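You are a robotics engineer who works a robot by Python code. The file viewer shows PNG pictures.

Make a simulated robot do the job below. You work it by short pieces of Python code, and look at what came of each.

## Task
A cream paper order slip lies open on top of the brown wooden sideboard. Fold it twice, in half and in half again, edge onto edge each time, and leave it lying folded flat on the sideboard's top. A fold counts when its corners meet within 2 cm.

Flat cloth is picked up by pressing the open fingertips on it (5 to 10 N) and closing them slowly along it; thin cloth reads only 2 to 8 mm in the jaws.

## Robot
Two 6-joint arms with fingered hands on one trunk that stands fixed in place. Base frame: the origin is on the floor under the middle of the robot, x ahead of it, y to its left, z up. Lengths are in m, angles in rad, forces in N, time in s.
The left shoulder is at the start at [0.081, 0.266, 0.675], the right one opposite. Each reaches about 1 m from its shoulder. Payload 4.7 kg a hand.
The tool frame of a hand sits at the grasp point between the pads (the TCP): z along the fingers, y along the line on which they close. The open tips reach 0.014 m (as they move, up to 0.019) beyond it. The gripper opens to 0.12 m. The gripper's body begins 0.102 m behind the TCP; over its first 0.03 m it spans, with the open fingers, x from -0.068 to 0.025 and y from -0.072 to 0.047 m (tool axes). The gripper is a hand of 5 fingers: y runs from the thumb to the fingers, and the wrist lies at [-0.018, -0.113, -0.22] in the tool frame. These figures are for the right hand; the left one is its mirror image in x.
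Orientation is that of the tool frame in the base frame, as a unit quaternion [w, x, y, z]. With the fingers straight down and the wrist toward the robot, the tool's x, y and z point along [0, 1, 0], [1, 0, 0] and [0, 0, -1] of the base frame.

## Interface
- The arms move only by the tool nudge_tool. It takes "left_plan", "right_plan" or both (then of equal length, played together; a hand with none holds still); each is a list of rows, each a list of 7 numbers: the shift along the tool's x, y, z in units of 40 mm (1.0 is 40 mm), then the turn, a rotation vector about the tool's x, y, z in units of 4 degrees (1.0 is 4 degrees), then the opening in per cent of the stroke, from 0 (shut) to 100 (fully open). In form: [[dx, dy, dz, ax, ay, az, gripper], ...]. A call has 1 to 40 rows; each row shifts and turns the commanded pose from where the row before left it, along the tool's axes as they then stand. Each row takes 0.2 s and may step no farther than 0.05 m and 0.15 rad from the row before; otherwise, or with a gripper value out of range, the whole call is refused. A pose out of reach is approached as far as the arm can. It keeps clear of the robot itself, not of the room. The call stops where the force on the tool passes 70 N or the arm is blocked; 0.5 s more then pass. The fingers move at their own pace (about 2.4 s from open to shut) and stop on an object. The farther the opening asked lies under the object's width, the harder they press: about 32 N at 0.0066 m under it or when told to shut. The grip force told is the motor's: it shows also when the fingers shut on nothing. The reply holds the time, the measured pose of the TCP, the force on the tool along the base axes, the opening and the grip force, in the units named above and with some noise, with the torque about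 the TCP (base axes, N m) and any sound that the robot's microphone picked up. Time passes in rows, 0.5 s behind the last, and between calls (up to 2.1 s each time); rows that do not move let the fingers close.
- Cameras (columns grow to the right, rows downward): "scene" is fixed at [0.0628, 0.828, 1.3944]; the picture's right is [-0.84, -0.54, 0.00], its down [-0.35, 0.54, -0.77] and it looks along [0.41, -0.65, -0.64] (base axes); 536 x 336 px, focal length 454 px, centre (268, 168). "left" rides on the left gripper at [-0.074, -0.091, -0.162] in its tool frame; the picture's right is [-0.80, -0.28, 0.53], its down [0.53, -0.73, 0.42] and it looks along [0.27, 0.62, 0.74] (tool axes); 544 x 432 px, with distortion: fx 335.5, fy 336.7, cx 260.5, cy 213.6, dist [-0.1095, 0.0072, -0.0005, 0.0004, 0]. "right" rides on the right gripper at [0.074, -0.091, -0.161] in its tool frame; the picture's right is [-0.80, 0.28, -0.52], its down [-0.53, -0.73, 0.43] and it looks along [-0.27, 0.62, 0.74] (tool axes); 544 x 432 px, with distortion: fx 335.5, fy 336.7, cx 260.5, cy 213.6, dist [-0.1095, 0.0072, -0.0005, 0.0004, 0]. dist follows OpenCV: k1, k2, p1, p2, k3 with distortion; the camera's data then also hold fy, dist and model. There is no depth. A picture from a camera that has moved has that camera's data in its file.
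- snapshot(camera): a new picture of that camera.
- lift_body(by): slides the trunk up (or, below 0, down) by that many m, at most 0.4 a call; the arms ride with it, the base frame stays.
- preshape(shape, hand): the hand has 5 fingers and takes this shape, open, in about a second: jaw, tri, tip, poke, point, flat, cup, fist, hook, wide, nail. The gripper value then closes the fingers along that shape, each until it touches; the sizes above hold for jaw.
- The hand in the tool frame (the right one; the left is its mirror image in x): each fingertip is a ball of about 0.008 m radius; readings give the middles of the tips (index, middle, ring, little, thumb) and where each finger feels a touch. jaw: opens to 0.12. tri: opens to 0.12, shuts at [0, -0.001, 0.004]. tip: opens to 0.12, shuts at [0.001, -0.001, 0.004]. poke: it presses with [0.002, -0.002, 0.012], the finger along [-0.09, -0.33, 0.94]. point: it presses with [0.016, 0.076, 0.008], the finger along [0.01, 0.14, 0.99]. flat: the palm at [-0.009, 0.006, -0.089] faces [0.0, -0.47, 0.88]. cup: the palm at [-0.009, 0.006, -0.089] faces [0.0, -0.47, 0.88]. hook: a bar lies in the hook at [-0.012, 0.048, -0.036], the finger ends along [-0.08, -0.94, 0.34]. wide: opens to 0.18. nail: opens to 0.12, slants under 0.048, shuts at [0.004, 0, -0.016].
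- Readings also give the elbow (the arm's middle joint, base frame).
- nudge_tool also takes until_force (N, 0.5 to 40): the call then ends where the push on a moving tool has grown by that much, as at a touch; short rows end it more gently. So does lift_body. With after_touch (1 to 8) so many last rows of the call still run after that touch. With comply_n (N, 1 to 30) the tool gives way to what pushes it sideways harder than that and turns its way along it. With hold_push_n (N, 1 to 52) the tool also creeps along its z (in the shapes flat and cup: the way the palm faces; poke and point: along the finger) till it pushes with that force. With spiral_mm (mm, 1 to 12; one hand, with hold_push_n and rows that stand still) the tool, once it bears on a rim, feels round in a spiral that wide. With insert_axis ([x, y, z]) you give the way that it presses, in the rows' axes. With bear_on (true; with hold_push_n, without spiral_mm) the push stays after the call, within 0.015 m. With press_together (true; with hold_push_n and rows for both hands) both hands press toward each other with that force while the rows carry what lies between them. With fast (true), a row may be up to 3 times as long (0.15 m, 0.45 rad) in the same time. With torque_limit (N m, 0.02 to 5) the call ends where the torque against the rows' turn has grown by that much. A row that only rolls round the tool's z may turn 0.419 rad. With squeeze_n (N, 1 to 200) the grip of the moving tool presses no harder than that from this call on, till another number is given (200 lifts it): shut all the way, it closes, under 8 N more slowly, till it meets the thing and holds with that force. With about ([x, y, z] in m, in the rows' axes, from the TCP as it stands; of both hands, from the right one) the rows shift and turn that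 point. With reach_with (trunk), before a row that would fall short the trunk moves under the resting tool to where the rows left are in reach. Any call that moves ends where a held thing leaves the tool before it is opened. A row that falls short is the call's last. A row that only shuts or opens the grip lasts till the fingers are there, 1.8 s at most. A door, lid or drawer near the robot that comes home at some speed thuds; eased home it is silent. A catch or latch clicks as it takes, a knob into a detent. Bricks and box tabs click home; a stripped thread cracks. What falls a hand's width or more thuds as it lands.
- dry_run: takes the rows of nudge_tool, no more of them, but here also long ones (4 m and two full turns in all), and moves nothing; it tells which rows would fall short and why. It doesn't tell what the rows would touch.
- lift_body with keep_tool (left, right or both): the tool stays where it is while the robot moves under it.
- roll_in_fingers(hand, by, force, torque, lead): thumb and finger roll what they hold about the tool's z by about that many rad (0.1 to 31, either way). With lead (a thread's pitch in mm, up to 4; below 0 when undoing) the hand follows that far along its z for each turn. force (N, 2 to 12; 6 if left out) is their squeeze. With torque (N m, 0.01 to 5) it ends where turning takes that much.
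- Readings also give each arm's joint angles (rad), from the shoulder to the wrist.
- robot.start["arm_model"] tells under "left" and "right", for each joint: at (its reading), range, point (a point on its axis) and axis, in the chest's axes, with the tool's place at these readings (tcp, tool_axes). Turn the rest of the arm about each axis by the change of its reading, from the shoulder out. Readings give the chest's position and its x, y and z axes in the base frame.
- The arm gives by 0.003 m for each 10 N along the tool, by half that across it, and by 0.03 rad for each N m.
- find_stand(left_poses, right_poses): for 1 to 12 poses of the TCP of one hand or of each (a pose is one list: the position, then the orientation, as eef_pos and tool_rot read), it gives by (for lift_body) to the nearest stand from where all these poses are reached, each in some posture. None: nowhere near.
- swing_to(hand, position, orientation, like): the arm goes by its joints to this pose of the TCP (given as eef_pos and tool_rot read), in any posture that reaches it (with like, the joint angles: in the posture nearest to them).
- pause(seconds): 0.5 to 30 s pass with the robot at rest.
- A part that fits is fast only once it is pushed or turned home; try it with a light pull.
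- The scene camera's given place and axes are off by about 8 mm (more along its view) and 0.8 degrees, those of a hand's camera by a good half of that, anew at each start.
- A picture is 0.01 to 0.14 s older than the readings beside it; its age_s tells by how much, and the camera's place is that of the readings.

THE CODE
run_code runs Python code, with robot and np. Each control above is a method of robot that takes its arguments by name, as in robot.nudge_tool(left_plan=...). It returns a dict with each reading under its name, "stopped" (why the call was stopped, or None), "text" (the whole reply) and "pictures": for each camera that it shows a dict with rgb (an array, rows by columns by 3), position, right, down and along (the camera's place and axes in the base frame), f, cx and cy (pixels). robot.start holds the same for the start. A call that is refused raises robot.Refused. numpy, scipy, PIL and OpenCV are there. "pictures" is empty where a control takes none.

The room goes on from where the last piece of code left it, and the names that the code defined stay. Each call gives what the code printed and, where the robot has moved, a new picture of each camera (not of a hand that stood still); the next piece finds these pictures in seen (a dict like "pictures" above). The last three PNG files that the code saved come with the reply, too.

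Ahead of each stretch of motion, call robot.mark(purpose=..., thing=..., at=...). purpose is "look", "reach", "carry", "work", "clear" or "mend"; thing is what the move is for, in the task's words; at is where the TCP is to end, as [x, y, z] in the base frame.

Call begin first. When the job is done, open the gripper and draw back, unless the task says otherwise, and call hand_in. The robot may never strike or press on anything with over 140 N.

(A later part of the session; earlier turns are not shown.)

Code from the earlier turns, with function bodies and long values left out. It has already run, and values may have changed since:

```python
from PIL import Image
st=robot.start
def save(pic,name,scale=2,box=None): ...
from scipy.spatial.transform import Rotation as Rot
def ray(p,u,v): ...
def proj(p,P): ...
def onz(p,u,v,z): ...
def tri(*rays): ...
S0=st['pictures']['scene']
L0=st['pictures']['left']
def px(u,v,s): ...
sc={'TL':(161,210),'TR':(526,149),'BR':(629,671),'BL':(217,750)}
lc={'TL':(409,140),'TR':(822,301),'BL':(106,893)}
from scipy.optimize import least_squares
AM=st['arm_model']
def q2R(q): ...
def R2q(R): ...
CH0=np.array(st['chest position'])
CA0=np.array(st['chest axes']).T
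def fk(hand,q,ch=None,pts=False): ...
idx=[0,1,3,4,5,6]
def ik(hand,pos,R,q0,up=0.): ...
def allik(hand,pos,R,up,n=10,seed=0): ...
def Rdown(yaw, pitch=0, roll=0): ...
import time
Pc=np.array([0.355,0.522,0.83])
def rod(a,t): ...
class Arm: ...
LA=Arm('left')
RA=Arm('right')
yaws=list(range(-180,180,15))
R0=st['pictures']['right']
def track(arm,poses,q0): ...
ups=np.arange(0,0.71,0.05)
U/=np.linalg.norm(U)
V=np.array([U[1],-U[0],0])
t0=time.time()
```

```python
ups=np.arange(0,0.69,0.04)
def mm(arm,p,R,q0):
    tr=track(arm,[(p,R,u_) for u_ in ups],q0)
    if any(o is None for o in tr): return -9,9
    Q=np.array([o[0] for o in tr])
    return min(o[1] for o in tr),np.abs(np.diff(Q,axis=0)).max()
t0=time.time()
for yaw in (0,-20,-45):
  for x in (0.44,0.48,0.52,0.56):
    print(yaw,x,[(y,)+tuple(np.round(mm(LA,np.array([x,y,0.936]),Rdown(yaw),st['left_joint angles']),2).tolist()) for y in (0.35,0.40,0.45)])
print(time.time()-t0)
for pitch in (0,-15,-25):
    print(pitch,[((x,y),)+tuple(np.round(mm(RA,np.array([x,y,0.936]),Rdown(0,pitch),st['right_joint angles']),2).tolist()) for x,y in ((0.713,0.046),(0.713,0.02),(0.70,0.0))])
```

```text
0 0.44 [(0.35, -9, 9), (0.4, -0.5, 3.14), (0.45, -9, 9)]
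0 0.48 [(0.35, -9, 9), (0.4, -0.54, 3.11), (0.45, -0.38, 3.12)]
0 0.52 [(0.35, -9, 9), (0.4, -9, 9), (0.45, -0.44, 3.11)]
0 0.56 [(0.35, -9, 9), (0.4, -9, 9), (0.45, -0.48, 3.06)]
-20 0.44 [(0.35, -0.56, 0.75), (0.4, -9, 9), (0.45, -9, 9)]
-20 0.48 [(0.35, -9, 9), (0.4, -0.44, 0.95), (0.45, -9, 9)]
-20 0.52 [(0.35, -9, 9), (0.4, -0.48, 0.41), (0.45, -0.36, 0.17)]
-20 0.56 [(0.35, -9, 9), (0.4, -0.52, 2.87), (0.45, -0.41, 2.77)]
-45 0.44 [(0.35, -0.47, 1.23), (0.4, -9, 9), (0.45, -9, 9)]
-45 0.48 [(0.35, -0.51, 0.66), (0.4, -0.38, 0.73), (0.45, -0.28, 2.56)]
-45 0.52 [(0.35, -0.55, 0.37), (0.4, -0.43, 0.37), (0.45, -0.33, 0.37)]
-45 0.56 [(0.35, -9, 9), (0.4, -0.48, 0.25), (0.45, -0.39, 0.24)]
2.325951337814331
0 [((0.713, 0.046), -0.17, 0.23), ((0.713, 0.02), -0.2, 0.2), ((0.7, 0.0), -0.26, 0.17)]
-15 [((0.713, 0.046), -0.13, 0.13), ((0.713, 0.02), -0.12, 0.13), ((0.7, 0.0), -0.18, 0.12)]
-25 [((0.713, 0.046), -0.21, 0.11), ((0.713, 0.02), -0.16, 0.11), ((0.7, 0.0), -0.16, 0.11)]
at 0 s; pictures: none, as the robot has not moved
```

```python
res=[]
p0=np.array(st['right_eef_pos'])
for yaw in (0,20):
 for pitch in (-20,-35):
  for x in (0.55,0.62,0.69):
    for y in (0.04,-0.02,-0.08):
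      for z in (0.80,0.936):
        m,dq=mm(RA,np.array([x,y,z]),Rdown(yaw,pitch),st['right_joint angles'])
        res.append((round(float(m),2),round(float(dq),2),yaw,pitch,x,y,z))
for r in sorted(res)[::-1][:14]: print(r)
for pose in [((0.69,-0.02,0.936),0,-20),((0.62,-0.08,0.936),0,-35)]:
  for up,o in zip(ups,track(RA,[(np.array(pose[0]),Rdown(*pose[1:]),u_) for u_ in ups],st['right_joint angles'])):
    print(round(up,2),None if o is None else (np.round(o[0],2),round(o[1],2),fk('right',o[0],CH0+[0,0,up],True)[2][3]))
```

```text
(0.08, 0.12, 20, -35, 0.69, -0.08, 0.8)
(0.06, 0.11, 20, -35, 0.69, -0.08, 0.936)
(0.04, 0.12, 20, -35, 0.69, -0.02, 0.8)
(0.04, 0.11, 20, -35, 0.69, -0.02, 0.936)
(-0.05, 0.16, 0, -35, 0.69, -0.08, 0.8)
(-0.06, 0.11, 20, -20, 0.69, 0.04, 0.936)
(-0.06, 0.11, 20, -20, 0.69, 0.04, 0.8)
(-0.08, 0.11, 20, -20, 0.69, -0.02, 0.936)
(-0.08, 0.11, 20, -20, 0.69, -0.02, 0.8)
(-0.09, 0.11, 20, -20, 0.69, -0.08, 0.936)
(-0.09, 0.11, 20, -20, 0.69, -0.08, 0.8)
(-0.1, 0.12, 0, -35, 0.69, -0.08, 0.936)
(-0.12, 0.13, 20, -35, 0.69, 0.04, 0.8)
(-0.12, 0.11, 20, -35, 0.69, 0.04, 0.936)
0.0 (array([ 1.8 ,  0.12,  0.  ,  1.4 ,  0.04, -2.17,  0.4 ]), np.float64(-0.16), array([ 0.4944, -0.1494,  0.7965]))
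0.04 (array([ 1.71,  0.08,  0.  ,  1.51, -0.01, -2.19,  0.39]), np.float64(-0.18), array([ 0.5012, -0.1455,  0.7949]))
0.08 (array([ 1.62,  0.04,  0.  ,  1.6 , -0.06, -2.2 ,  0.36]), np.float64(-0.19), array([ 0.5035, -0.14  ,  0.793 ]))
0.12 (array([ 1.53, -0.01,  0.  ,  1.69, -0.13, -2.2 ,  0.33]), np.float64(-0.19), array([ 0.501 , -0.133 ,  0.7908]))
0.16 (array([ 1.44, -0.06,  0.  ,  1.76, -0.2 , -2.18,  0.29]), np.float64(-0.17), array([ 0.4938, -0.1247,  0.7887]))
0.2 (array([ 1.35, -0.11,  0.  ,  1.82, -0.27, -2.14,  0.24]), np.float64(-0.14), array([ 0.4816, -0.1154,  0.787 ]))
0.24 (array([ 1.26, -0.17,  0.  ,  1.87, -0.34, -2.09,  0.19]), np.float64(-0.09), array([ 0.4645, -0.1051,  0.7866]))
0.28 (array([ 1.16, -0.22,  0.  ,  1.91, -0.4 , -2.03,  0.14]), np.float64(-0.02), array([ 0.4427, -0.0944,  0.7882]))
0.32 (array([ 1.06, -0.28,  0.  ,  1.94, -0.45, -1.95,  0.1 ]), np.float64(0.06), array([ 0.4169, -0.0837,  0.7929]))
0.36 (array([ 0.95, -0.34,  0.  ,  1.96, -0.49, -1.86,  0.06]), np.float64(0.07), array([ 0.3879, -0.0733,  0.8015]))
0.4 (array([ 0.85, -0.39,  0.  ,  1.97, -0.52, -1.75,  0.03]), np.float64(0.02), array([ 0.3573, -0.064 ,  0.8145]))
0.44 (array([ 0.75, -0.43,  0.  ,  1.96, -0.54, -1.64,  0.  ]), np.float64(-0.03), array([ 0.3265, -0.0561,  0.8321]))
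0.48 (array([ 0.65, -0.46,  0.  ,  1.95, -0.55, -1.53, -0.01]), np.float64(-0.06), array([ 0.2971, -0.0502,  0.8539]))
0.52 (array([ 0.56, -0.49,  0.  ,  1.92, -0.55, -1.42, -0.02]), np.float64(-0.09), array([ 0.2702, -0.0468,  0.8791]))
0.56 (array([ 0.48, -0.5 ,  0.  ,  1.89, -0.54, -1.31, -0.03]), np.float64(-0.1), array([ 0.2467, -0.0462,  0.9068]))
0.6 (array([ 0.41, -0.51,  0.  ,  1.84, -0.53, -1.2 , -0.02]), np.float64(-0.11), array([ 0.227 , -0.0483,  0.9362]))
0.64 (array([ 0.35, -0.5 ,  0.  ,  1.78, -0.53, -1.1 , -0.  ]), np.float64(-0.1), array([ 0.211 , -0.0531,  0.9668]))
0.68 (array([ 0.31, -0.49,  0.  ,  1.71, -0.52, -0.99,  0.02]), np.float64(-0.09), array([ 0.1988, -0.0602,  0.9983]))
0.0 (array([ 1.68,  0.16,  0.  ,  1.9 , -0.05, -2.31,  0.31]), np.float64(-0.3), array([ 0.5094, -0.1791,  0.7532]))
0.04 (array([ 1.6 ,  0.11,  0.  ,  1.99, -0.12, -2.32,  0.26]), np.float64(-0.31), array([ 0.5111, -0.1699,  0.7514]))
0.08 (array([ 1.51,  0.05,  0.  ,  2.08, -0.2 , -2.31,  0.21]), np.float64(-0.3), array([ 0.5079, -0.1583,  0.7477]))
0.12 (array([ 1.42, -0.01,  0.  ,  2.15, -0.29, -2.28,  0.14]), np.float64(-0.27), array([ 0.4989, -0.1443,  0.7423]))
0.16 (array([ 1.32, -0.09,  0.  ,  2.22, -0.38, -2.23,  0.07]), np.float64(-0.22), array([ 0.4831, -0.1282,  0.7357]))
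0.2 (array([ 1.21, -0.17,  0.  ,  2.27, -0.45, -2.16, -0.01]), np.float64(-0.15), array([ 0.4598, -0.1104,  0.7294]))
0.24 (array([ 1.09, -0.25,  0.  ,  2.31, -0.51, -2.06, -0.07]), np.float64(-0.05), array([ 0.4285, -0.0914,  0.725 ]))
0.28 (array([ 0.97, -0.34,  0.  ,  2.34, -0.55, -1.94, -0.14]), np.float64(0.07), array([ 0.3898, -0.0719,  0.725 ]))
0.32 (array([ 0.83, -0.42,  0.  ,  2.36, -0.57, -1.8 , -0.19]), np.float64(-0.02), array([ 0.3455, -0.0527,  0.7316]))
0.36 (array([ 0.69, -0.5 ,  0.  ,  2.36, -0.56, -1.65, -0.25]), np.float64(-0.1), array([ 0.2987, -0.0349,  0.7465]))
0.4 (array([ 0.55, -0.57,  0.  ,  2.35, -0.54, -1.49, -0.3 ]), np.float64(-0.17), array([ 0.253 , -0.0196,  0.7696]))
0.44 (array([ 0.41, -0.62,  0.  ,  2.33, -0.49, -1.34, -0.34]), np.float64(-0.22), array([ 0.2119, -0.0081,  0.7992]))
0.48 (array([ 0.28, -0.65,  0.  ,  2.3 , -0.44, -1.2 , -0.38]), np.float64(-0.25), array([ 0.1771, -0.0015,  0.8322]))
0.52 (array([ 0.18, -0.67,  0.  ,  2.25, -0.38, -1.07, -0.41]), np.float64(-0.26), array([ 0.149 , -0.0004,  0.8657]))
0.56 (array([ 0.09, -0.66,  0.  ,  2.19, -0.32, -0.96, -0.42]), np.float64(-0.26), array([ 0.1265, -0.0047,  0.8981]))
0.6 (array([ 0.02, -0.64,  0.  ,  2.13, -0.27, -0.84, -0.43]), np.float64(-0.23), array([ 0.1087, -0.0136,  0.9291]))
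0.64 (array([-0.03, -0.6 ,  0.  ,  2.05, -0.23, -0.74, -0.41]), np.float64(-0.2), array([ 0.0946, -0.0261,  0.959 ]))
0.68 (array([-0.06, -0.56,  0.  ,  1.97, -0.2 , -0.63, -0.39]), np.float64(-0.16), array([ 0.0842, -0.041 ,  0.9888]))
at 0 s; pictures: none, as the robot has not moved
```

```python
ups=np.arange(0,0.721,0.04)
res=[]
for yaw in (20,30,40):
 for pitch in (-25,-35,-45):
  for x,y in ((0.713,0.0),(0.713,-0.03),(0.70,0.03),(0.68,0.0)):
        m,dq=mm(RA,np.array([x,y,0.936]),Rdown(yaw,pitch),st['right_joint angles'])
        res.append((round(float(m),2),round(float(dq),2),yaw,pitch,x,y))
for r in sorted(res)[::-1][:10]: print(r)
pre=np.array([0.355,0.522,0.90])
sol=LA.ik(pre,Rdown(-45),0.7);print(sol)
q0=np.array(st['left_joint angles']);q1=[s for s in sol if s[0][5]<0][0][0]
for t in np.linspace(0,1,9):
    p,R,P=fk('left',q0+(q1-q0)*t,CH0+[0,0,0.7],True);print(round(t,2),p,'uv',round(p@U,3),round(p@V,3),'elb',P[3],'wr',P[5])
```

```text
(0.32, 0.16, 40, -45, 0.713, -0.03)
(0.31, 0.11, 40, -35, 0.713, -0.03)
(0.26, 0.15, 40, -45, 0.713, 0.0)
(0.25, 0.1, 40, -35, 0.713, 0.0)
(0.22, 0.15, 30, -45, 0.713, -0.03)
(0.22, 0.14, 40, -45, 0.68, 0.0)
(0.22, 0.1, 30, -35, 0.713, -0.03)
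(0.21, 0.1, 40, -35, 0.68, 0.0)
(0.2, 0.11, 40, -25, 0.713, 0.0)
(0.2, 0.11, 40, -25, 0.713, -0.03)
[(array([-0.4248,  1.1618,  0.    ,  1.9372, -1.6039,  0.8129,  2.3401]), np.float64(0.5760691059567296)), (array([-0.4248,  1.1618,  0.    ,  1.9372,  1.5377, -0.813 , -0.8015]), np.float64(0.5760691059567296))]
0.0 [0.3847 0.4444 1.6384] uv 0.048 0.586 elb [-0.018   0.5114  1.711 ] wr [0.2705 0.4625 1.8584]
0.12 [0.4343 0.4919 1.5572] uv 0.047 0.655 elb [0.0321 0.5645 1.677 ] wr [0.338  0.5179 1.7847]
0.25 [0.4691 0.53   1.4633] uv 0.05 0.706 elb [0.0712 0.6109 1.6267] wr [0.3882 0.565  1.6956]
0.38 [0.4872 0.5572 1.3614] uv 0.057 0.738 elb [0.0959 0.6488 1.5636] wr [0.4186 0.6023 1.596 ]
0.5 [0.488  0.5726 1.2566] uv 0.067 0.749 elb [0.1041 0.6762 1.4919] wr [0.4282 0.6287 1.4911]
0.62 [0.4726 0.5759 1.1537] uv 0.08 0.741 elb [0.0948 0.6915 1.4163] wr [0.4175 0.6433 1.3864]
0.75 [0.4432 0.5676 1.0577] uv 0.095 0.714 elb [0.0688 0.6934 1.342 ] wr [0.3883 0.6457 1.287 ]
0.88 [0.4027 0.5489 0.9722] uv 0.11 0.672 elb [0.0282 0.6811 1.2736] wr [0.3436 0.636  1.1972]
1.0 [0.355  0.522  0.9001] uv 0.124 0.619 elb [-0.0237  0.6542  1.215 ] wr [0.2875 0.6148 1.1204]
at 0 s; pictures: none, as the robot has not moved
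```

```python
from scipy.spatial.transform import Slerp
last=st
def pose(h='left',r=None):
    r=r or last;return np.array(r[h+'_eef_pos']),q2R(r[h+'_tool_rot'])
def rows_from(p,R,wps):
    rows=[]
    for p1,R1,g in wps:
        d=R.T@(np.array(p1)-p);w=Rot.from_matrix(R.T@R1).as_rotvec()
        rows.append([*(d/0.04),*(np.degrees(w)/4),float(g)]);p,R=np.array(p1),R1
    return [[float(x) for x in r] for r in rows]
def seg(p0,R0,p1,R1,g0,g1,n,ease=True):
    sl=Slerp([0,1],Rot.from_matrix([R0,R1]));out=[]
    for i in range(1,n+1):
        t=i/n
        if ease:t=0.5*t+0.5*(3*t*t-2*t**3)
        out.append((np.array(p0)+(np.array(p1)-p0)*t,sl(min(t,1)).as_matrix(),g0+(g1-g0)*t))
    return out
def show(r,h='left'):
    global last
    last=r
    print('t',r.get('t'),'stopped',r['stopped'])
    for l in r['text'].split('\n'):
        if not l.startswith('right_' if h=='left' else 'left_') and not l.startswith('chest axes') and not l.startswith('t:'): print('  ',l)
p,R=pose('right');pr=np.array([0.713,0.01,0.936])
rows=rows_from(p,R,seg(p,R,pr,Rdown(33,-28),100,100,8))
robot.mark(purpose='clear',thing='idle right hand, kept low beside the tripod',at=pr.tolist())
r=robot.nudge_tool(right_plan=rows);show(r,'right')
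robot.mark(purpose='reach',thing='order slip',at=[0.355,0.522,0.90])
r=robot.lift_body(by=0.4,keep_tool='right');last=r;print(r['text'])
if not r['stopped']:
    r=robot.lift_body(by=0.3,keep_tool='right');last=r;print(r['text'])
```

```text
t 3.0 stopped None
   right_eef_pos: [0.7127, 0.0077, 0.9366]
   right_tool_rot: [0.113, 0.463, 0.853, 0.213]
   right_ft_force: [0.3, 0.2, 0.4]
   right_ft_torque: [-0.02, 0.04, -0.03]
   right_finger_gap: 0.1196
   right_grasp_force: 0.1
   right_shape: jaw
   right_fingertips: [[0.0074, 0.068, 0.0046], [-0.0134, 0.0679, 0.0054], [-0.0332, 0.0689, 0.0004], [-0.0509, 0.0669, -0.0224], [0.0, -0.0696, 0.0027]]
   right_joint angles: [1.689, 0.26, 0.0, 1.442, 0.625, -1.815, 0.258]
   right_elbow: [0.5108, -0.2219, 0.7696]
   right joints allow a turn about the tool's z of: [0.524, -1.396]
   trunk travel left (down, up): [-0.149, 0.791]
   chest position: [0.0028, 0.0008, 0.6717]
t: 9.4
left_eef_pos: [0.3871, 0.4475, 1.3352]
left_tool_rot: [0.001, 0.708, 0.706, -0.002]
left_ft_force: [-0.1, 0.3, 0.6]
left_ft_torque: [0.01, -0.03, 0.01]
left_finger_gap: 0.1197
left_grasp_force: 0.1
left_shape: jaw
left_fingertips: [[-0.0069, 0.0691, 0.0034], [0.013, 0.0683, 0.0055], [0.0326, 0.0693, 0.0006], [0.0512, 0.0663, -0.0222], [0.0003, -0.0694, 0.0032]]
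left_joint angles: [0.503, 2.541, 0.0, 1.684, 2.47, -1.321, 0.216]
left_elbow: [-0.0171, 0.5122, 1.4117]
right_eef_pos: [0.7123, 0.008, 0.9362]
right_tool_rot: [0.114, 0.463, 0.853, 0.213]
right_ft_force: [-0.1, -0.1, -0.6]
right_ft_torque: [0.0, -0.01, 0.04]
right_finger_gap: 0.1196
right_grasp_force: 0.0
right_shape: jaw
right_fingertips: [[0.0074, 0.068, 0.0046], [-0.0134, 0.0679, 0.0054], [-0.0332, 0.0689, 0.0004], [-0.0509, 0.0669, -0.0224], [0.0, -0.0696, 0.0027]]
right_joint angles: [0.819, -0.124, 0.0, 1.948, 0.248, -1.595, -0.108]
right_elbow: [0.3957, -0.1691, 0.7967]
trunk travel left (down, up): [-0.549, 0.391]
chest position: [0.0022, 0.0018, 1.0717]
chest axes: [[1.0, 0.0, -0.0028], [0.0, 1.0, -0.0018], [0.0028, 0.0018, 1.0]]
t: 11.5
left_eef_pos: [0.3879, 0.4472, 1.4285]
left_tool_rot: [0.0, 0.708, 0.706, -0.002]
left_ft_force: [0.1, 0.4, -0.2]
left_ft_torque: [-0.03, -0.02, 0.0]
left_finger_gap: 0.1197
left_grasp_force: 0.2
left_shape: jaw
left_fingertips: [[-0.0069, 0.0691, 0.0034], [0.013, 0.0683, 0.0055], [0.0326, 0.0693, 0.0006], [0.0512, 0.0663, -0.0222], [0.0003, -0.0694, 0.0032]]
left_joint angles: [0.504, 2.539, 0.0, 1.688, 2.468, -1.321, 0.218]
left_elbow: [-0.0207, 0.5144, 1.506]
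right_eef_pos: [0.7132, 0.0083, 0.937]
right_tool_rot: [0.114, 0.463, 0.853, 0.213]
right_ft_force: [0.0, -0.1, -0.5]
right_ft_torque: [0.03, 0.0, 0.03]
right_finger_gap: 0.1196
right_grasp_force: 0.1
right_shape: jaw
right_fingertips: [[0.0074, 0.068, 0.0046], [-0.0134, 0.0679, 0.0054], [-0.0332, 0.0689, 0.0004], [-0.0509, 0.0669, -0.0224], [0.0, -0.0696, 0.0027]]
right_joint angles: [0.628, -0.195, 0.0, 1.906, 0.22, -1.412, -0.258]
right_elbow: [0.3313, -0.1557, 0.8389]
right hand out of reach, approached as far as the arm can: row 1
trunk travel left (down, up): [-0.642, 0.298]
chest position: [0.0022, 0.0029, 1.1662]
chest axes: [[1.0, 0.0, -0.0027], [0.0, 1.0, -0.0019], [0.0027, 0.0019, 1.0]]
at 11 s; pictures: scene, right, left
```

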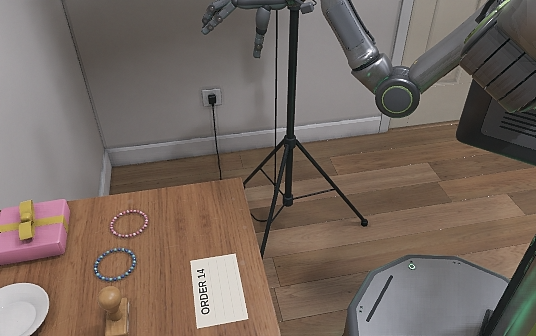

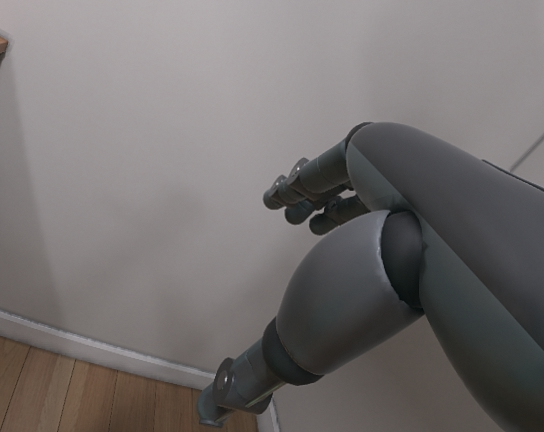

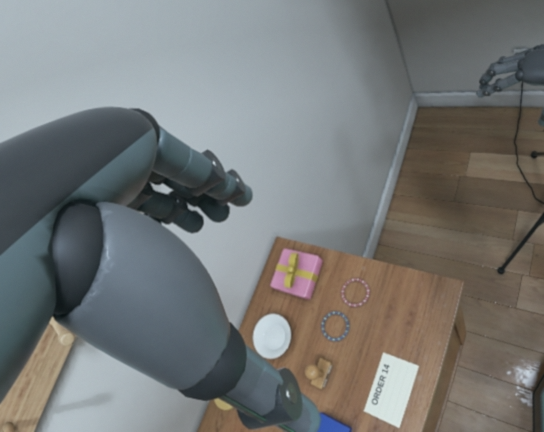

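```python
L1=seen['left'];S1=seen['scene']
save(L1,'left.png',5,(190,220,480,432))
for uv in ((275,237),(463,281)): 
    P=onz(L1,*uv,0.81);print(P,P@U,P@V)
for uv in ((75,338),(55,318),(30,430)):
    o,d=ray(L1,*uv)
    for v_ in (0.85,1.0): 
        P=o+d*(v_-o@V)/(d@V);print(uv,P,P@U)
print(fk('right',last['right_joint angles'],np.array(last['chest position']),True)[2])
def corners(p,guess,thr=None,win=25):
    pass
for k,g in {'TL':(384,352),'TR':(418,365),'BR':(399,428),'BL':(364,410)}.items():
    print(k,tri(ray(S0,*(np.array(px(*sc[k],8))+(170,235))),ray(L1,*g)))
```

```text
[0.8449 0.6357 0.81  ] -0.13755505586502237 1.0483026662360977
[0.4893 0.2831 0.81  ] -0.14039881061599827 0.5475951873140609
(75, 338) [0.481  0.7235 1.3678] 0.1799151177838786
(75, 338) [0.5546 0.8627 1.2792] 0.22777676200241648
(55, 318) [0.4931 0.7112 1.4014] 0.16268623654730172
(55, 318) [0.5715 0.8455 1.3261] 0.20370089024714072
(30, 430) [0.3994 0.8068 1.3731] 0.29650407925842637
(30, 430) [0.4406 0.9791 1.2866] 0.3906997542732528
[[ 0.0701 -0.1898  1.1665]
 [ 0.0832 -0.2641  1.1707]
 [ 0.1495 -0.2329  1.0654]
 [ 0.3302 -0.1546  0.8384]
 [ 0.4166 -0.1365  0.9027]
 [ 0.5484 -0.1179  1.0802]
 [ 0.5902 -0.0907  1.057 ]]
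TL (array([0.4327, 0.5003, 0.7983]), [np.float64(0.0053963730780656706), np.float64(0.005396373078065771)])
TR (array([0.3787, 0.4483, 0.7999]), [np.float64(0.006145936559401064), np.float64(0.006145936559401152)])
BR (array([0.2874, 0.5395, 0.8069]), [np.float64(0.004500937805772605), np.float64(0.004500937805772489)])
BL (array([0.3425, 0.5914, 0.8045]), [np.float64(0.0059865310478331305), np.float64(0.005986531047833295)])
at 11 s; pictures: left.png
```

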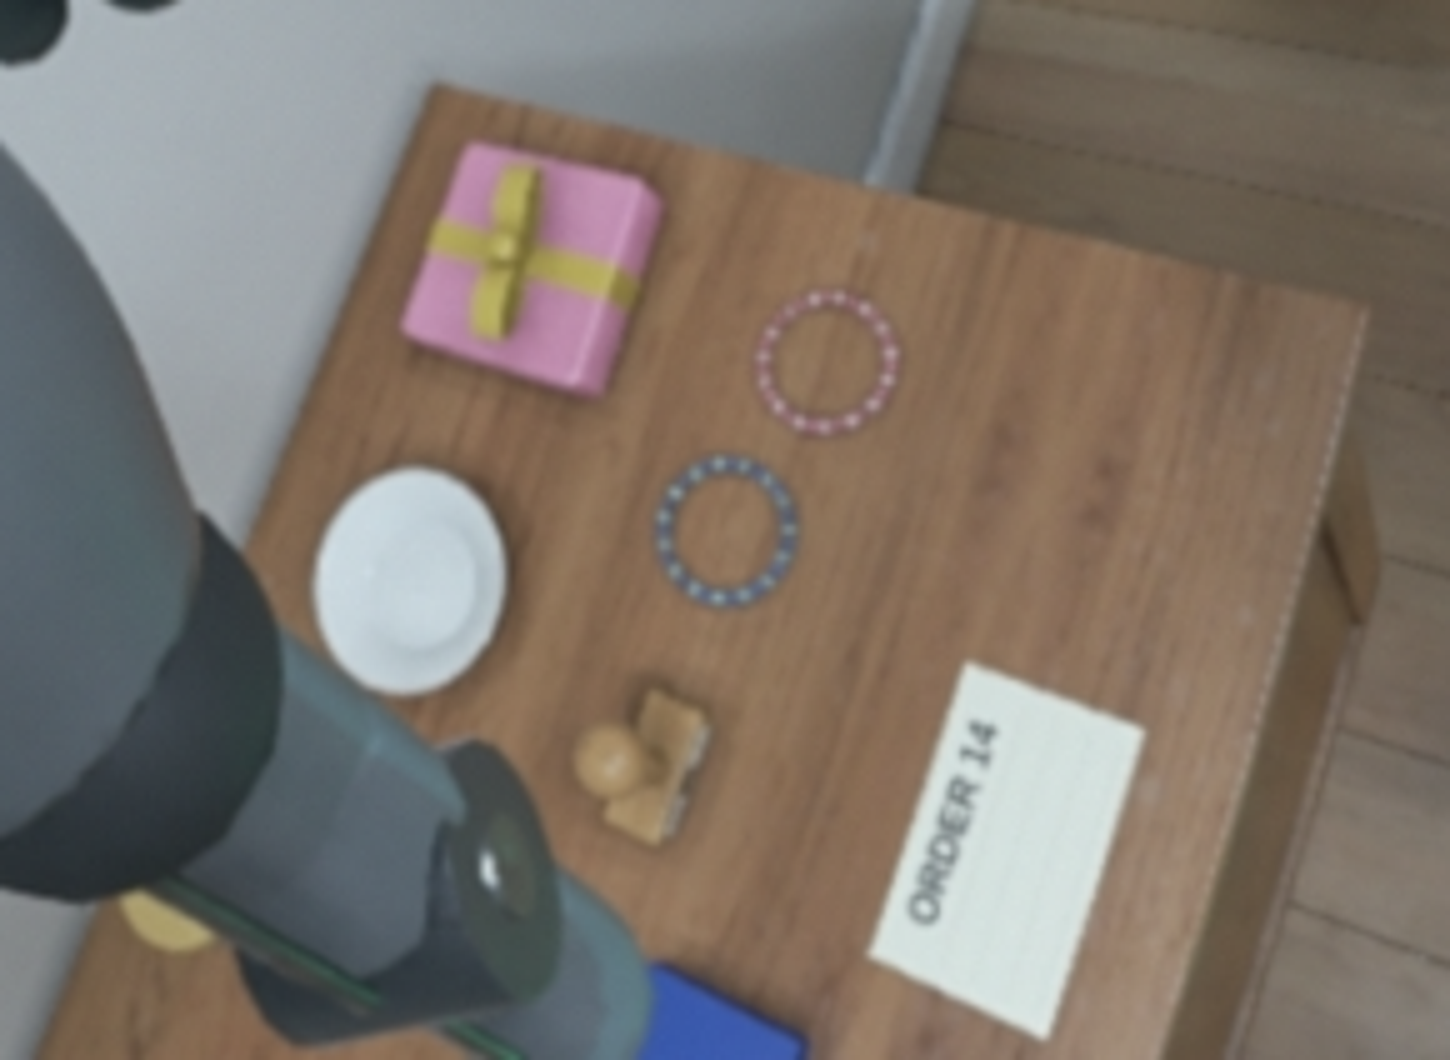

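```python
p,R=pose('right')
for tgt,Rt in [(p-[0,0,0.2],R),(p+[0,-0.04,-0.2],R),(p+[0.04,0,-0.2],R),(p+[-0.05,-0.06,-0.1],R)]:
    d=robot.dry_run(right_plan=rows_from(p,R,seg(p,R,tgt,Rt,100,100,8,False)));print(tgt,d['text'])
```

```text
[0.7132 0.0083 0.737 ] right hand would fall short: row 1, 2, 3, 4, 5, 6, 7, 8 (row 1: the arm would meet the robot's body; short by 0.011 m and 0.0 rad; the last pose is in reach with the trunk moved by -0.2 m; with reach_with the robot looks for a place from which the rows are in reach)
right fingertips at the last pose, as now bent (base frame): [[0.761, 0.048, 0.765], [0.772, 0.032, 0.764], [0.782, 0.014, 0.769], [0.782, -0.008, 0.788], [0.663, -0.024, 0.702]]
[ 0.7132 -0.0317  0.737 ] right hand would fall short: row 2, 3, 4, 5, 6, 7, 8 (row 2: the arm would meet the robot's body; short by 0.011 m and 0.0 rad; the last pose is in reach with the trunk moved by -0.05 m; with reach_with the robot looks for a place from which the rows are in reach)
right fingertips at the last pose, as now bent (base frame): [[0.761, 0.008, 0.765], [0.772, -0.008, 0.765], [0.782, -0.026, 0.769], [0.782, -0.048, 0.788], [0.663, -0.064, 0.702]]
[0.7532 0.0083 0.737 ] right hand would fall short: row 2, 3, 4, 5, 6, 7, 8 (row 2: the arm would meet the robot's body; short by 0.022 m and 0.0 rad; the last pose is in reach with the trunk moved by -0.05 m; with reach_with the robot looks for a place from which the rows are in reach)
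right fingertips at the last pose, as now bent (base frame): [[0.801, 0.048, 0.766], [0.812, 0.032, 0.765], [0.822, 0.014, 0.77], [0.821, -0.008, 0.788], [0.703, -0.024, 0.702]]
[ 0.6632 -0.0517  0.837 ] right hand would fall short: row 4, 5, 6, 7, 8 (row 4: the arm would meet the robot's body; short by 0.004 m and 0.0 rad; the last pose is in reach with the trunk moved by -0.05 m; with reach_with the robot looks for a place from which the rows are in reach)
right fingertips at the last pose, as now bent (base frame): [[0.711, -0.011, 0.865], [0.722, -0.028, 0.864], [0.731, -0.046, 0.869], [0.731, -0.067, 0.887], [0.613, -0.083, 0.801]]
at 11 s; pictures: scene
```

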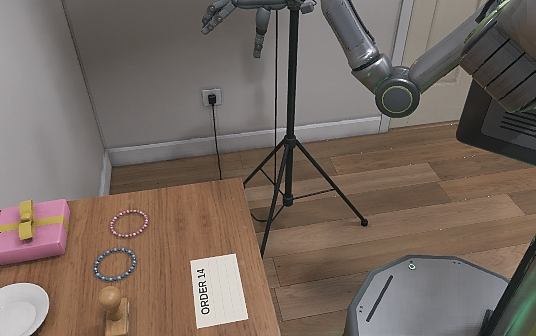

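```python
robot.mark(purpose='reach',thing='order slip',at=[0.36,0.522,0.885])
r=robot.lift_body(by=0.18);last=r;print(r['stopped'],r['left_eef_pos'],r['right_eef_pos'],r['right_ft_force'],r['chest position'],r['text'][-300:])
UP=last['chest position'][2]-CH0[2]
pre=np.array([0.360,0.522,0.885]);Rp=Rdown(-45.5)
q0=np.array(last['left_joint angles']);q1=[s for s in LA.ik(pre,Rp,UP) if s[0][5]<0][0][0]
p,R=pose();ch=CH0+[0,0,UP];N=26;wps=[]
e0=p-fk('left',q0,ch)[0]
for i in range(1,N+1):
    t=i/N;t=0.5*t+0.5*(3*t*t-2*t**3)
    q=q0+(q1-q0)*t;q[3]+=0.28*np.sin(np.pi*t)
    pp,RR,P=fk('left',q,ch,True)
    RR=Rot.from_matrix(RR).as_matrix()
    wps.append((pp+e0*(1-t),RR,100+(33-100)*t))
    if i%3==0: print(i,pp,'uv',round(pp@U,3),round(pp@V,3),'wrist uv',round(P[5]@U,3),round(P[5]@V,3),'z axis',RR[:,2])
wps[-1]=(pre,Rp,33)
rows=rows_from(p,R,wps);A=np.array(rows);print(np.linalg.norm(A[:,:3],axis=1).max()*0.04,np.radians(np.linalg.norm(A[:,3:6],axis=1).max()*4))
d=robot.dry_run(left_plan=rows);print(d['text'])
```

```text
None [0.3884, 0.4468, 1.6088] [0.7119, 0.0095, 1.1173] [-0.1, 0.5, -0.4] [0.0044, 0.0028, 1.3432] ], [0.0, -0.0696, 0.0027]]
right_joint angles: [0.634, -0.192, 0.0, 1.908, 0.222, -1.419, -0.253]
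right_elbow: [0.3308, -0.155, 1.0138]
trunk travel left (down, up): [-0.822, 0.118]
chest position: [0.0044, 0.0028, 1.3432]
chest axes: [[1.0, 0.0, -0.0031], [0.0, 1.0, -0.0017], [0.0031, 0.0017, 1.0]]
3 [0.4072 0.4608 1.5425] uv 0.044 0.613 wrist uv 0.122 0.564 z axis [-0.09   0.043 -0.995]
6 [0.425  0.4752 1.4465] uv 0.042 0.636 wrist uv 0.104 0.611 z axis [-0.1795  0.098  -0.9789]
9 [0.4305 0.4808 1.3391] uv 0.042 0.644 wrist uv 0.096 0.645 z axis [-0.2254  0.1375 -0.9645]
12 [0.427  0.4791 1.2359] uv 0.043 0.64 wrist uv 0.101 0.663 z axis [-0.213   0.1325 -0.968 ]
15 [0.4219 0.4775 1.1433] uv 0.046 0.636 wrist uv 0.119 0.672 z axis [-0.1601  0.0828 -0.9836]
18 [0.415  0.4843 1.0591] uv 0.055 0.635 wrist uv 0.148 0.674 z axis [-0.0942  0.0252 -0.9952]
21 [0.4002 0.4994 0.9817] uv 0.076 0.635 wrist uv 0.183 0.668 z axis [-0.0399 -0.0055 -0.9992]
24 [0.3763 0.5149 0.9168] uv 0.104 0.629 wrist uv 0.217 0.652 z axis [-0.0091 -0.0067 -0.9999]
0.03595658463998917 0.0757542995866866
left hand would fall short: row 18, 19, 20, 21, 22, 23, 24, 25 (row 18: joint 4 at its end (1 is at the shoulder); short by 0.019 m and 0.017 rad; another posture of the arm reaches the last pose; with reach_with the robot looks for a place from which the rows are in reach)
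left fingertips at the last pose, as now bent (base frame): [[0.402, 0.469, 0.882], [0.416, 0.483, 0.882], [0.431, 0.496, 0.887], [0.443, 0.51, 0.909], [0.311, 0.572, 0.883]]
at 14 s; pictures: scene, right, left
```

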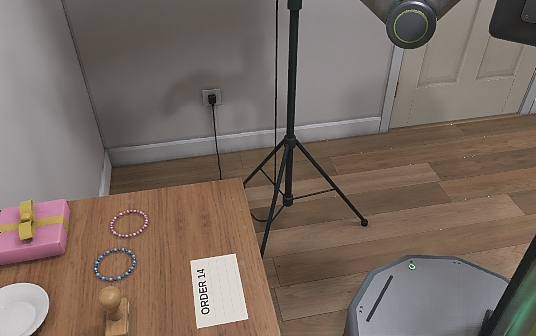

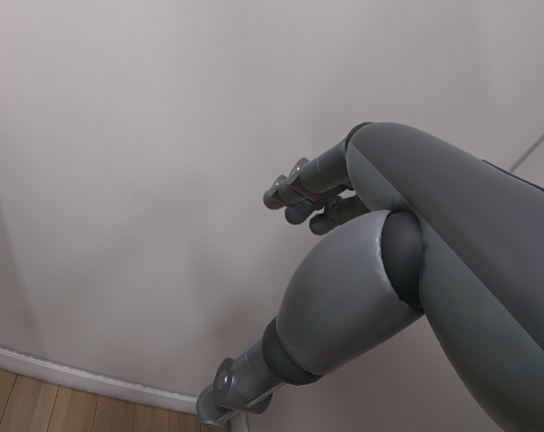

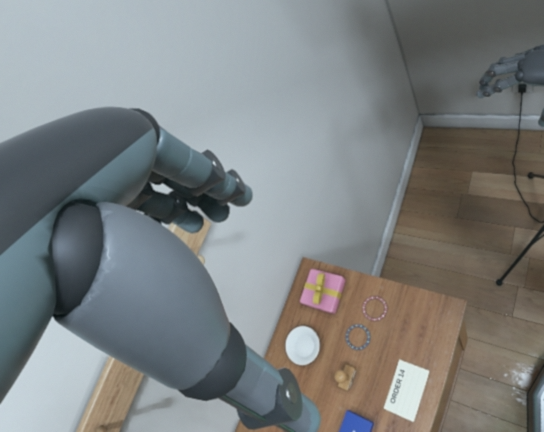

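```python
L2=seen['left']
save(L2,'a.png',3,(40,180,300,432));save(L1,'b.png',4,(0,290,140,432))
P,e=tri(ray(L1,77,335),ray(L2,213,221));print(P,e,P@U,P@V)
for uv in ((107,358),(73,432),(122,432),(145,375),(170,226)):
    P=onz(L2,*uv,1.26);print(uv,P@U,P@V)
```

```text
[0.3762 0.4432 1.5956] [np.float64(0.06515788638456448), np.float64(0.06515788638456452)] 0.05307329975099686 0.5789342166843376
(107, 358) 0.31361611641369064 1.1726962405507737
(73, 432) 0.5045602365674544 1.1787262576044095
(122, 432) 0.40838949397524454 1.024002356450293
(145, 375) 0.28472063771628126 1.0282571437461727
(170, 226) -0.03279963216934552 1.1667090667187532
at 14 s; pictures: a.png, b.png
```

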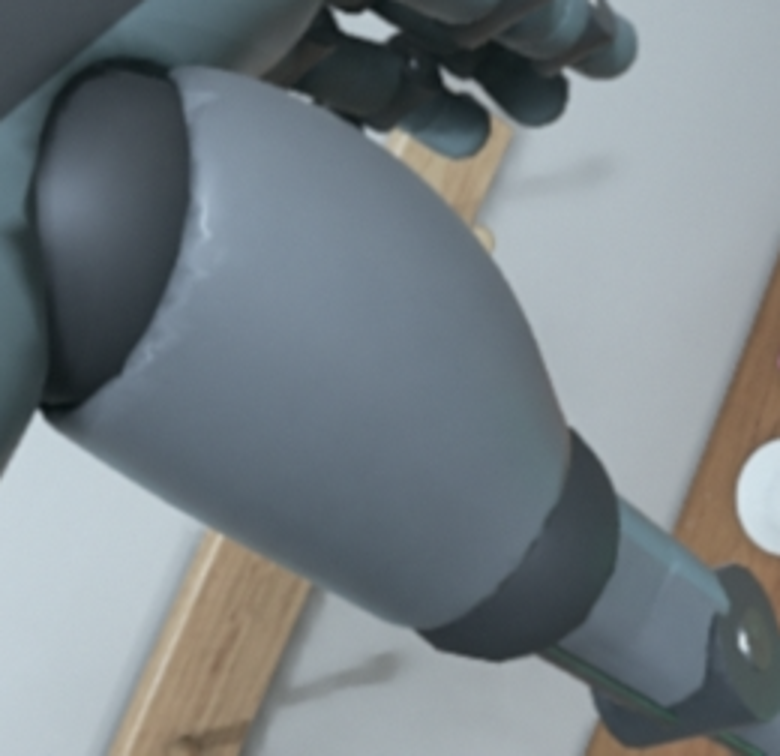

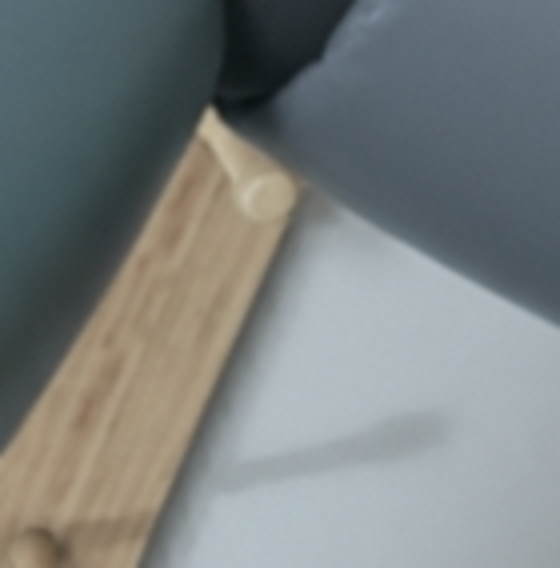

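```python
pre=np.array([0.360,0.522,0.895])
q1=[s for s in LA.ik(pre,Rp,UP) if s[0][5]<0][0][0]
robot.mark(purpose='reach',thing='order slip',at=pre.tolist())
r=robot.swing_to(hand='left',position=pre.tolist(),orientation=[float(x) for x in R2q(Rp)],like=q1.tolist());show(r)
```

```text
t 20.1 stopped None
   left_eef_pos: [0.3605, 0.522, 0.8957]
   left_tool_rot: [0.0, 0.926, 0.377, -0.002]
   left_ft_force: [0.1, -0.7, -0.5]
   left_ft_torque: [0.0, 0.04, 0.01]
   left_finger_gap: 0.1197
   left_grasp_force: 0.0
   left_shape: jaw
   left_fingertips: [[-0.0069, 0.0691, 0.0034], [0.013, 0.0683, 0.0055], [0.0326, 0.0693, 0.0006], [0.0512, 0.0663, -0.0222], [0.0003, -0.0694, 0.0032]]
   left_joint angles: [-0.433, 1.23, 0.0, 1.977, 1.567, -0.787, -0.763]
   left_elbow: [-0.0186, 0.6672, 1.2169]
   trunk travel left (down, up): [-0.822, 0.118]
   chest position: [0.0037, 0.0019, 1.3467]
at 20 s; pictures: scene, left
```

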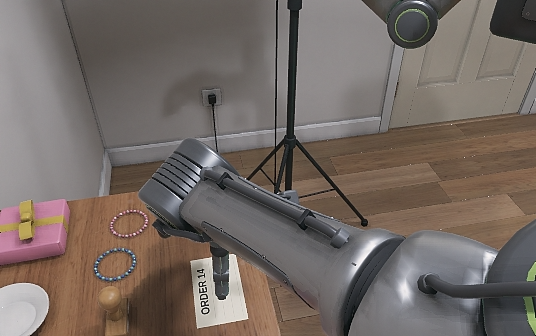

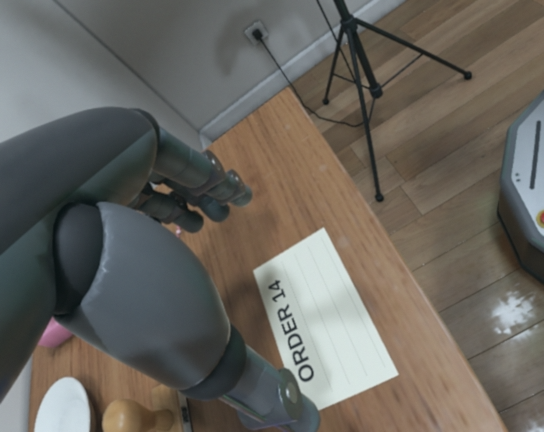

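```python
L3=seen['left'];S3=seen['scene']
from scipy.ndimage import map_coordinates
def edge_fit(p,a,b,t0=0.1,t1=0.9):
    # bright side is found by itself; returns points on the edge
    im=p['rgb'][...,2].astype(float);a=np.array(a,float);b=np.array(b,float)
    d=(b-a)/np.linalg.norm(b-a);n=np.array([-d[1],d[0]]);pts=[]
    s=np.arange(-4,4.01,0.1)
    for t in np.linspace(t0,t1,20):
        c=a+(b-a)*t;P=c+s[:,None]*n
        v=map_coordinates(im,[P[:,1],P[:,0]],order=1,mode='nearest')
        lo,hi=v[:8].mean(),v[-8:].mean()
        if abs(hi-lo)<50: continue
        k=np.argmin(np.abs(v[12:-12]-(lo+hi)/2))+12;pts.append(P[k])
    return np.array(pts)
obs=[]
def add(p,cam,c,edges):
    for (a,b,t0,t1) in edges: obs.append((p,cam,a,b,edge_fit(p,c[a],c[b],t0,t1)))
full=[('TL','TR',.1,.9),('TR','BR',.1,.9),('BR','BL',.1,.9),('BL','TL',.1,.9)]
add(S0,'s',{k:np.array(px(*v,8))+(170,235) for k,v in sc.items()},full)
add(L1,'l',{'TL':(383,352),'TR':(418.5,365.5),'BR':(399,427.5),'BL':(363.5,410.5)},full)
add(L2,'l',{'TL':(400,359.5),'TR':(429.5,371),'BR':(414,422),'BL':(384.5,408)},full)
c0={k:np.array(px(*v,6))+(200,280) for k,v in lc.items()};c0['BR']=np.array([283.5,465])
add(L0,'l',c0,[('TL','TR',.1,.9),('TR','BR',.05,.45),('TL','BL',.05,.3),('TL','BL',.85,.97)])
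add(L3,'l',{'TL':(252.5,270.5),'TR':(324,227.5),'BR':(398.5,374),'BL':(298,419)},[('TL','TR',.1,.9),('TR','BR',.1,.9),('BR','BL',.08,.7),('TL','BL',.05,.6)])
print([len(o[4]) for o in obs])
def corr(p,x):
    q=dict(p);B=np.c_[p['right'],p['down'],p['along']];u_,_,v_=np.linalg.svd(B);B=u_@v_
    q['position']=np.array(p['position'])+B@x[:3];B2=B@Rot.from_rotvec(x[3:]).as_matrix()
    q['right'],q['down'],q['along']=B2.T;return q
def rect(x):
    cx_,cy_,z,a,L,W=x;u=np.array([np.cos(a),np.sin(a),0]);v=np.array([u[1],-u[0],0]);c=np.array([cx_,cy_,z])
    return {'TL':c-u*L/2+v*W/2,'TR':c-u*L/2-v*W/2,'BR':c+u*L/2-v*W/2,'BL':c+u*L/2+v*W/2}
extra=[]
def resid(x):
    C=rect(x[:6]);out=[]
    for p,cam,a,b,pts in obs:
        q=corr(p,x[6:12] if cam=='l' else x[12:18]);o=q['position'];n=np.cross(C[a]-o,C[b]-o);n/=np.linalg.norm(n)
        for uv in pts[::3]: out.append(n@ray(q,*uv)[1]*q['f']/1.2)
    for f in extra: out+=list(f(x))
    return np.r_[out,x[6:9]/0.003,x[9:12]/0.006,x[12:15]/0.007,x[15:18]/0.01]
x0=np.r_[0.36,0.52,0.805,np.radians(134.5),0.125,0.075,np.zeros(12)]
s=least_squares(resid,x0,x_scale=0.01);X=s.x;print(X[:6],np.degrees(X[3]),X[6:12],X[12:],np.sqrt((s.fun**2).mean()))
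print('sd',np.sqrt(np.diag(np.linalg.inv(s.jac.T@s.jac)))[:6])
from PIL import ImageDraw
def overlay(p,x,pts,name,scale=4,box=None,rad=None):
    q=corr(p,x);box=box or (0,0,p['rgb'].shape[1],p['rgb'].shape[0])
    im=Image.fromarray(p['rgb']).crop(box);im=im.resize((int(im.width*scale),int(im.height*scale)),Image.BICUBIC);d=ImageDraw.Draw(im)
    for i,P in enumerate(pts):
        u,v=(proj(q,P)-box[:2]+0.5)*scale;r_=3
        if rad is not None and rad[i]: r_=rad[i]*q['f']/np.linalg.norm(np.array(P)-q['position'])*scale
        d.ellipse([u-r_,v-r_,u+r_,v+r_],outline=(255,0,0))
    im.save(name)
def tips(r=None):
    r=r or last;p,R=pose('left',r);return [p+R@np.array(t) for t in r['left_fingertips']]
overlay(L3,X[6:12],tips()+list(rect(X[:6]).values()),'a.png',4,(150,140,420,432),[.008]*5+[0]*4)
overlay(S3,X[12:18],tips()+list(rect(X[:6]).values()),'b.png',7,(160,220,300,336),[.008]*5+[0]*4)
```

```text
[20, 20, 20, 20, 20, 20, 20, 20, 20, 20, 20, 20, 20, 20, 20, 20, 20, 20, 20, 20]
[0.3638 0.522  0.8079 2.3475 0.1281 0.0768] 134.49903640961284 [-0.001  -0.0005  0.0033 -0.0026  0.004  -0.0016] [-0.0033 -0.0021 -0.0121  0.0063 -0.0063  0.0043] 0.27893714299907785
sd [0.0009 0.0008 0.0035 0.0068 0.0009 0.0007]
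at 20 s; pictures: a.png, b.png
```

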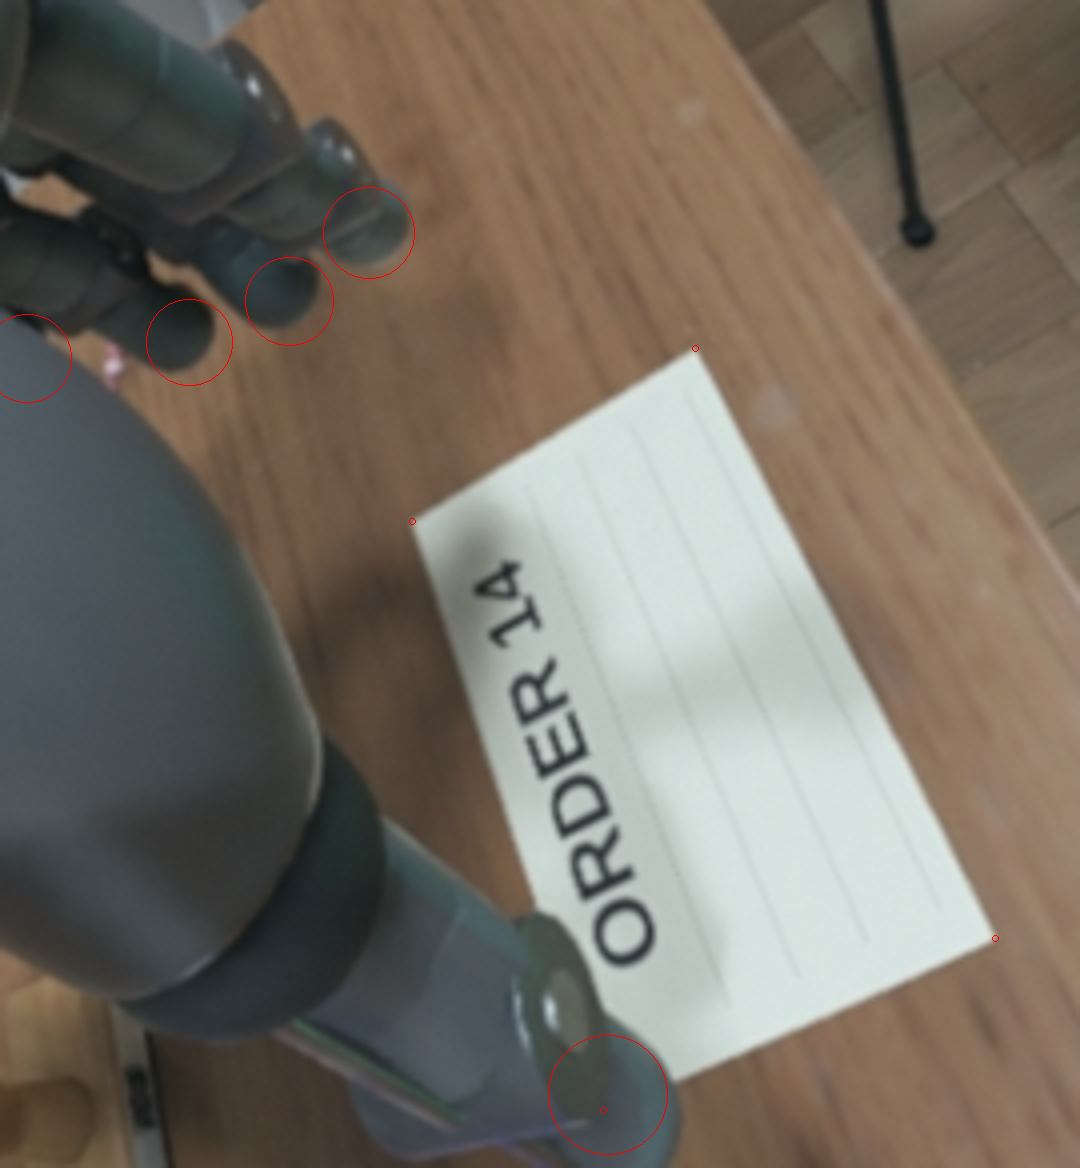

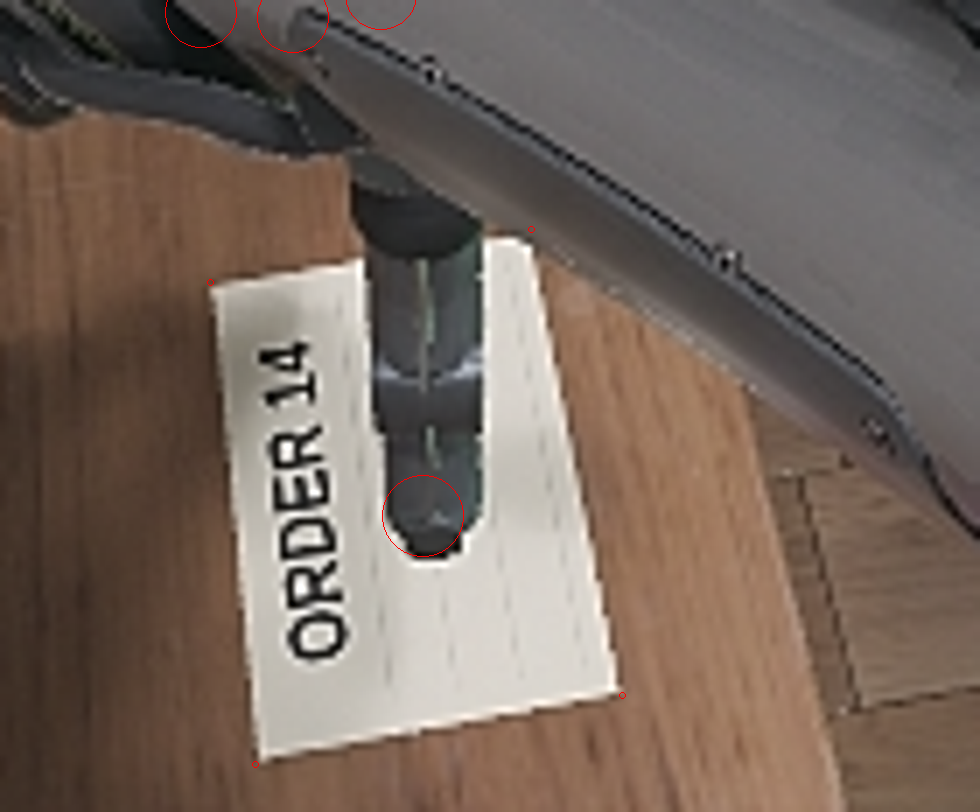

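```python
U=np.array([np.cos(X[3]),np.sin(X[3]),0]);V=np.array([U[1],-U[0],0])
C0=np.array([X[0],X[1],0.]);YAW=np.degrees(X[3])-180
R1=Rdown(YAW)
p,R=pose();tgt=C0-0.002*V+[0,0,0.84]
robot.mark(purpose='reach',thing='order slip',at=(C0+[0,0,0.824]).tolist())
wps=seg(p,R,tgt,R1,100,35,8)
r=robot.nudge_tool(left_plan=rows_from(p,R,wps));show(r)
r=robot.nudge_tool(left_plan=[[0,0,0.05,0,0,0,35]]*14,until_force=3);show(r)
```

```text
t 22.2 stopped None
   left_eef_pos: [0.3616, 0.5218, 0.8403]
   left_tool_rot: [-0.001, 0.926, 0.378, 0.001]
   left_ft_force: [-0.5, 0.5, 0.1]
   left_ft_torque: [0.0, 0.01, -0.01]
   left_finger_gap: 0.0419
   left_grasp_force: 0.0
   left_shape: jaw
   left_fingertips: [[-0.0071, 0.0281, 0.0048], [0.0127, 0.0292, 0.0042], [0.0333, 0.0309, 0.0007], [0.0504, 0.0329, -0.0137], [-0.0004, -0.0281, 0.0027]]
   left_joint angles: [-0.38, 1.052, 0.0, 1.88, 1.475, -0.878, -0.857]
   left_elbow: [-0.0235, 0.6357, 1.1475]
   left joints allow a turn about the tool's z of: [1.396, -2.269]
   trunk travel left (down, up): [-0.822, 0.118]
   chest position: [0.0037, 0.0018, 1.3467]
t 25.6 stopped stopped in row 14 (left hand): the force on the tool changed by as much as was asked; the commanded pose now lies on the row's line, as far along as the tool got
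   left_eef_pos: [0.3622, 0.5213, 0.8147]
   left_tool_rot: [0.0, 0.926, 0.378, 0.001]
   left_ft_force: [-0.1, -0.2, 0.9]
   left_ft_torque: [0.0, 0.01, -0.02]
   left_finger_gap: 0.0424
   left_grasp_force: 0.0
   left_shape: jaw
   left_fingertips: [[-0.0072, 0.0287, 0.0045], [0.0133, 0.0289, 0.0052], [0.0333, 0.0309, 0.0007], [0.0506, 0.0327, -0.0139], [-0.0005, -0.0315, 0.0028]]
   left_joint angles: [-0.36, 0.983, 0.0, 1.824, 1.447, -0.906, -0.911]
   left_elbow: [-0.0249, 0.6192, 1.1219]
   left joints allow a turn about the tool's z of: [1.396, -2.443]
   trunk travel left (down, up): [-0.823, 0.117]
   chest position: [0.0036, 0.0017, 1.3467]
   stopped in row 14 (left hand): the force on the tool changed by as much as was asked; the commanded pose now lies on the row's line, as far along as the tool got
at 26 s; pictures: scene, left
```

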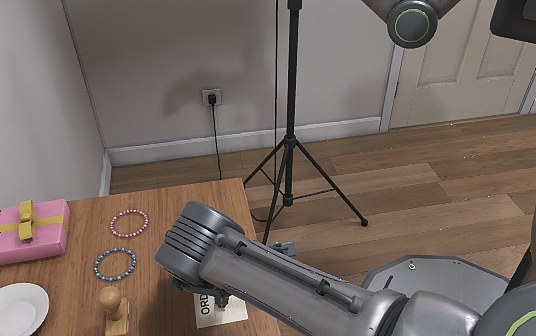

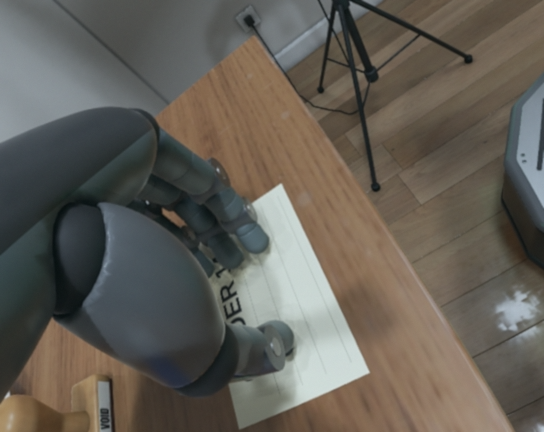

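```python
L4=seen['left']
add(L4,'l',{'TL':(209,229),'TR':(281.5,183),'BR':(369.5,372.5),'BL':(240,429.5)},[('TL','TR',.7,.93),('TR','BR',.1,.9),('BR','BL',.08,.9),('TL','BL',.82,.96)])
extra=[lambda x:[(x[2]-0.8015)/0.001]]
s=least_squares(resid,X,x_scale=0.01);X=s.x;print(X[:6],np.degrees(X[3]),X[6:12],X[12:],np.sqrt((s.fun**2).mean()))
Cc=X[:3].copy()
def uvz(P): d=np.array(P)-Cc;return np.array([d@U,d@V,d[2]])*1000
print([uvz(t) for t in tips()],uvz(last['left_eef_pos']))
overlay(L4,X[6:12],tips()+list(rect(X[:6]).values()),'a.png',4,(170,160,400,432),[.008]*5+[0]*4)
```

```text
[0.3652 0.5209 0.8026 2.3408 0.1274 0.0758] 134.11930573041724 [ 0.0034  0.0009  0.0097 -0.003   0.0023 -0.001 ] [-0.0044 -0.0004 -0.0065  0.004  -0.0054  0.0055] 0.7264099558188458
[array([-26.3142,  -9.0892,   7.6081]), array([-26.5462,  11.4117,   6.9462]), array([-28.5734,  31.4003,  11.4847]), array([-30.3888,  48.6704,  26.1181]), array([33.8767, -2.3002,  9.275 ])] [ 2.3781 -1.8536 12.0997]
at 26 s; pictures: a.png
```

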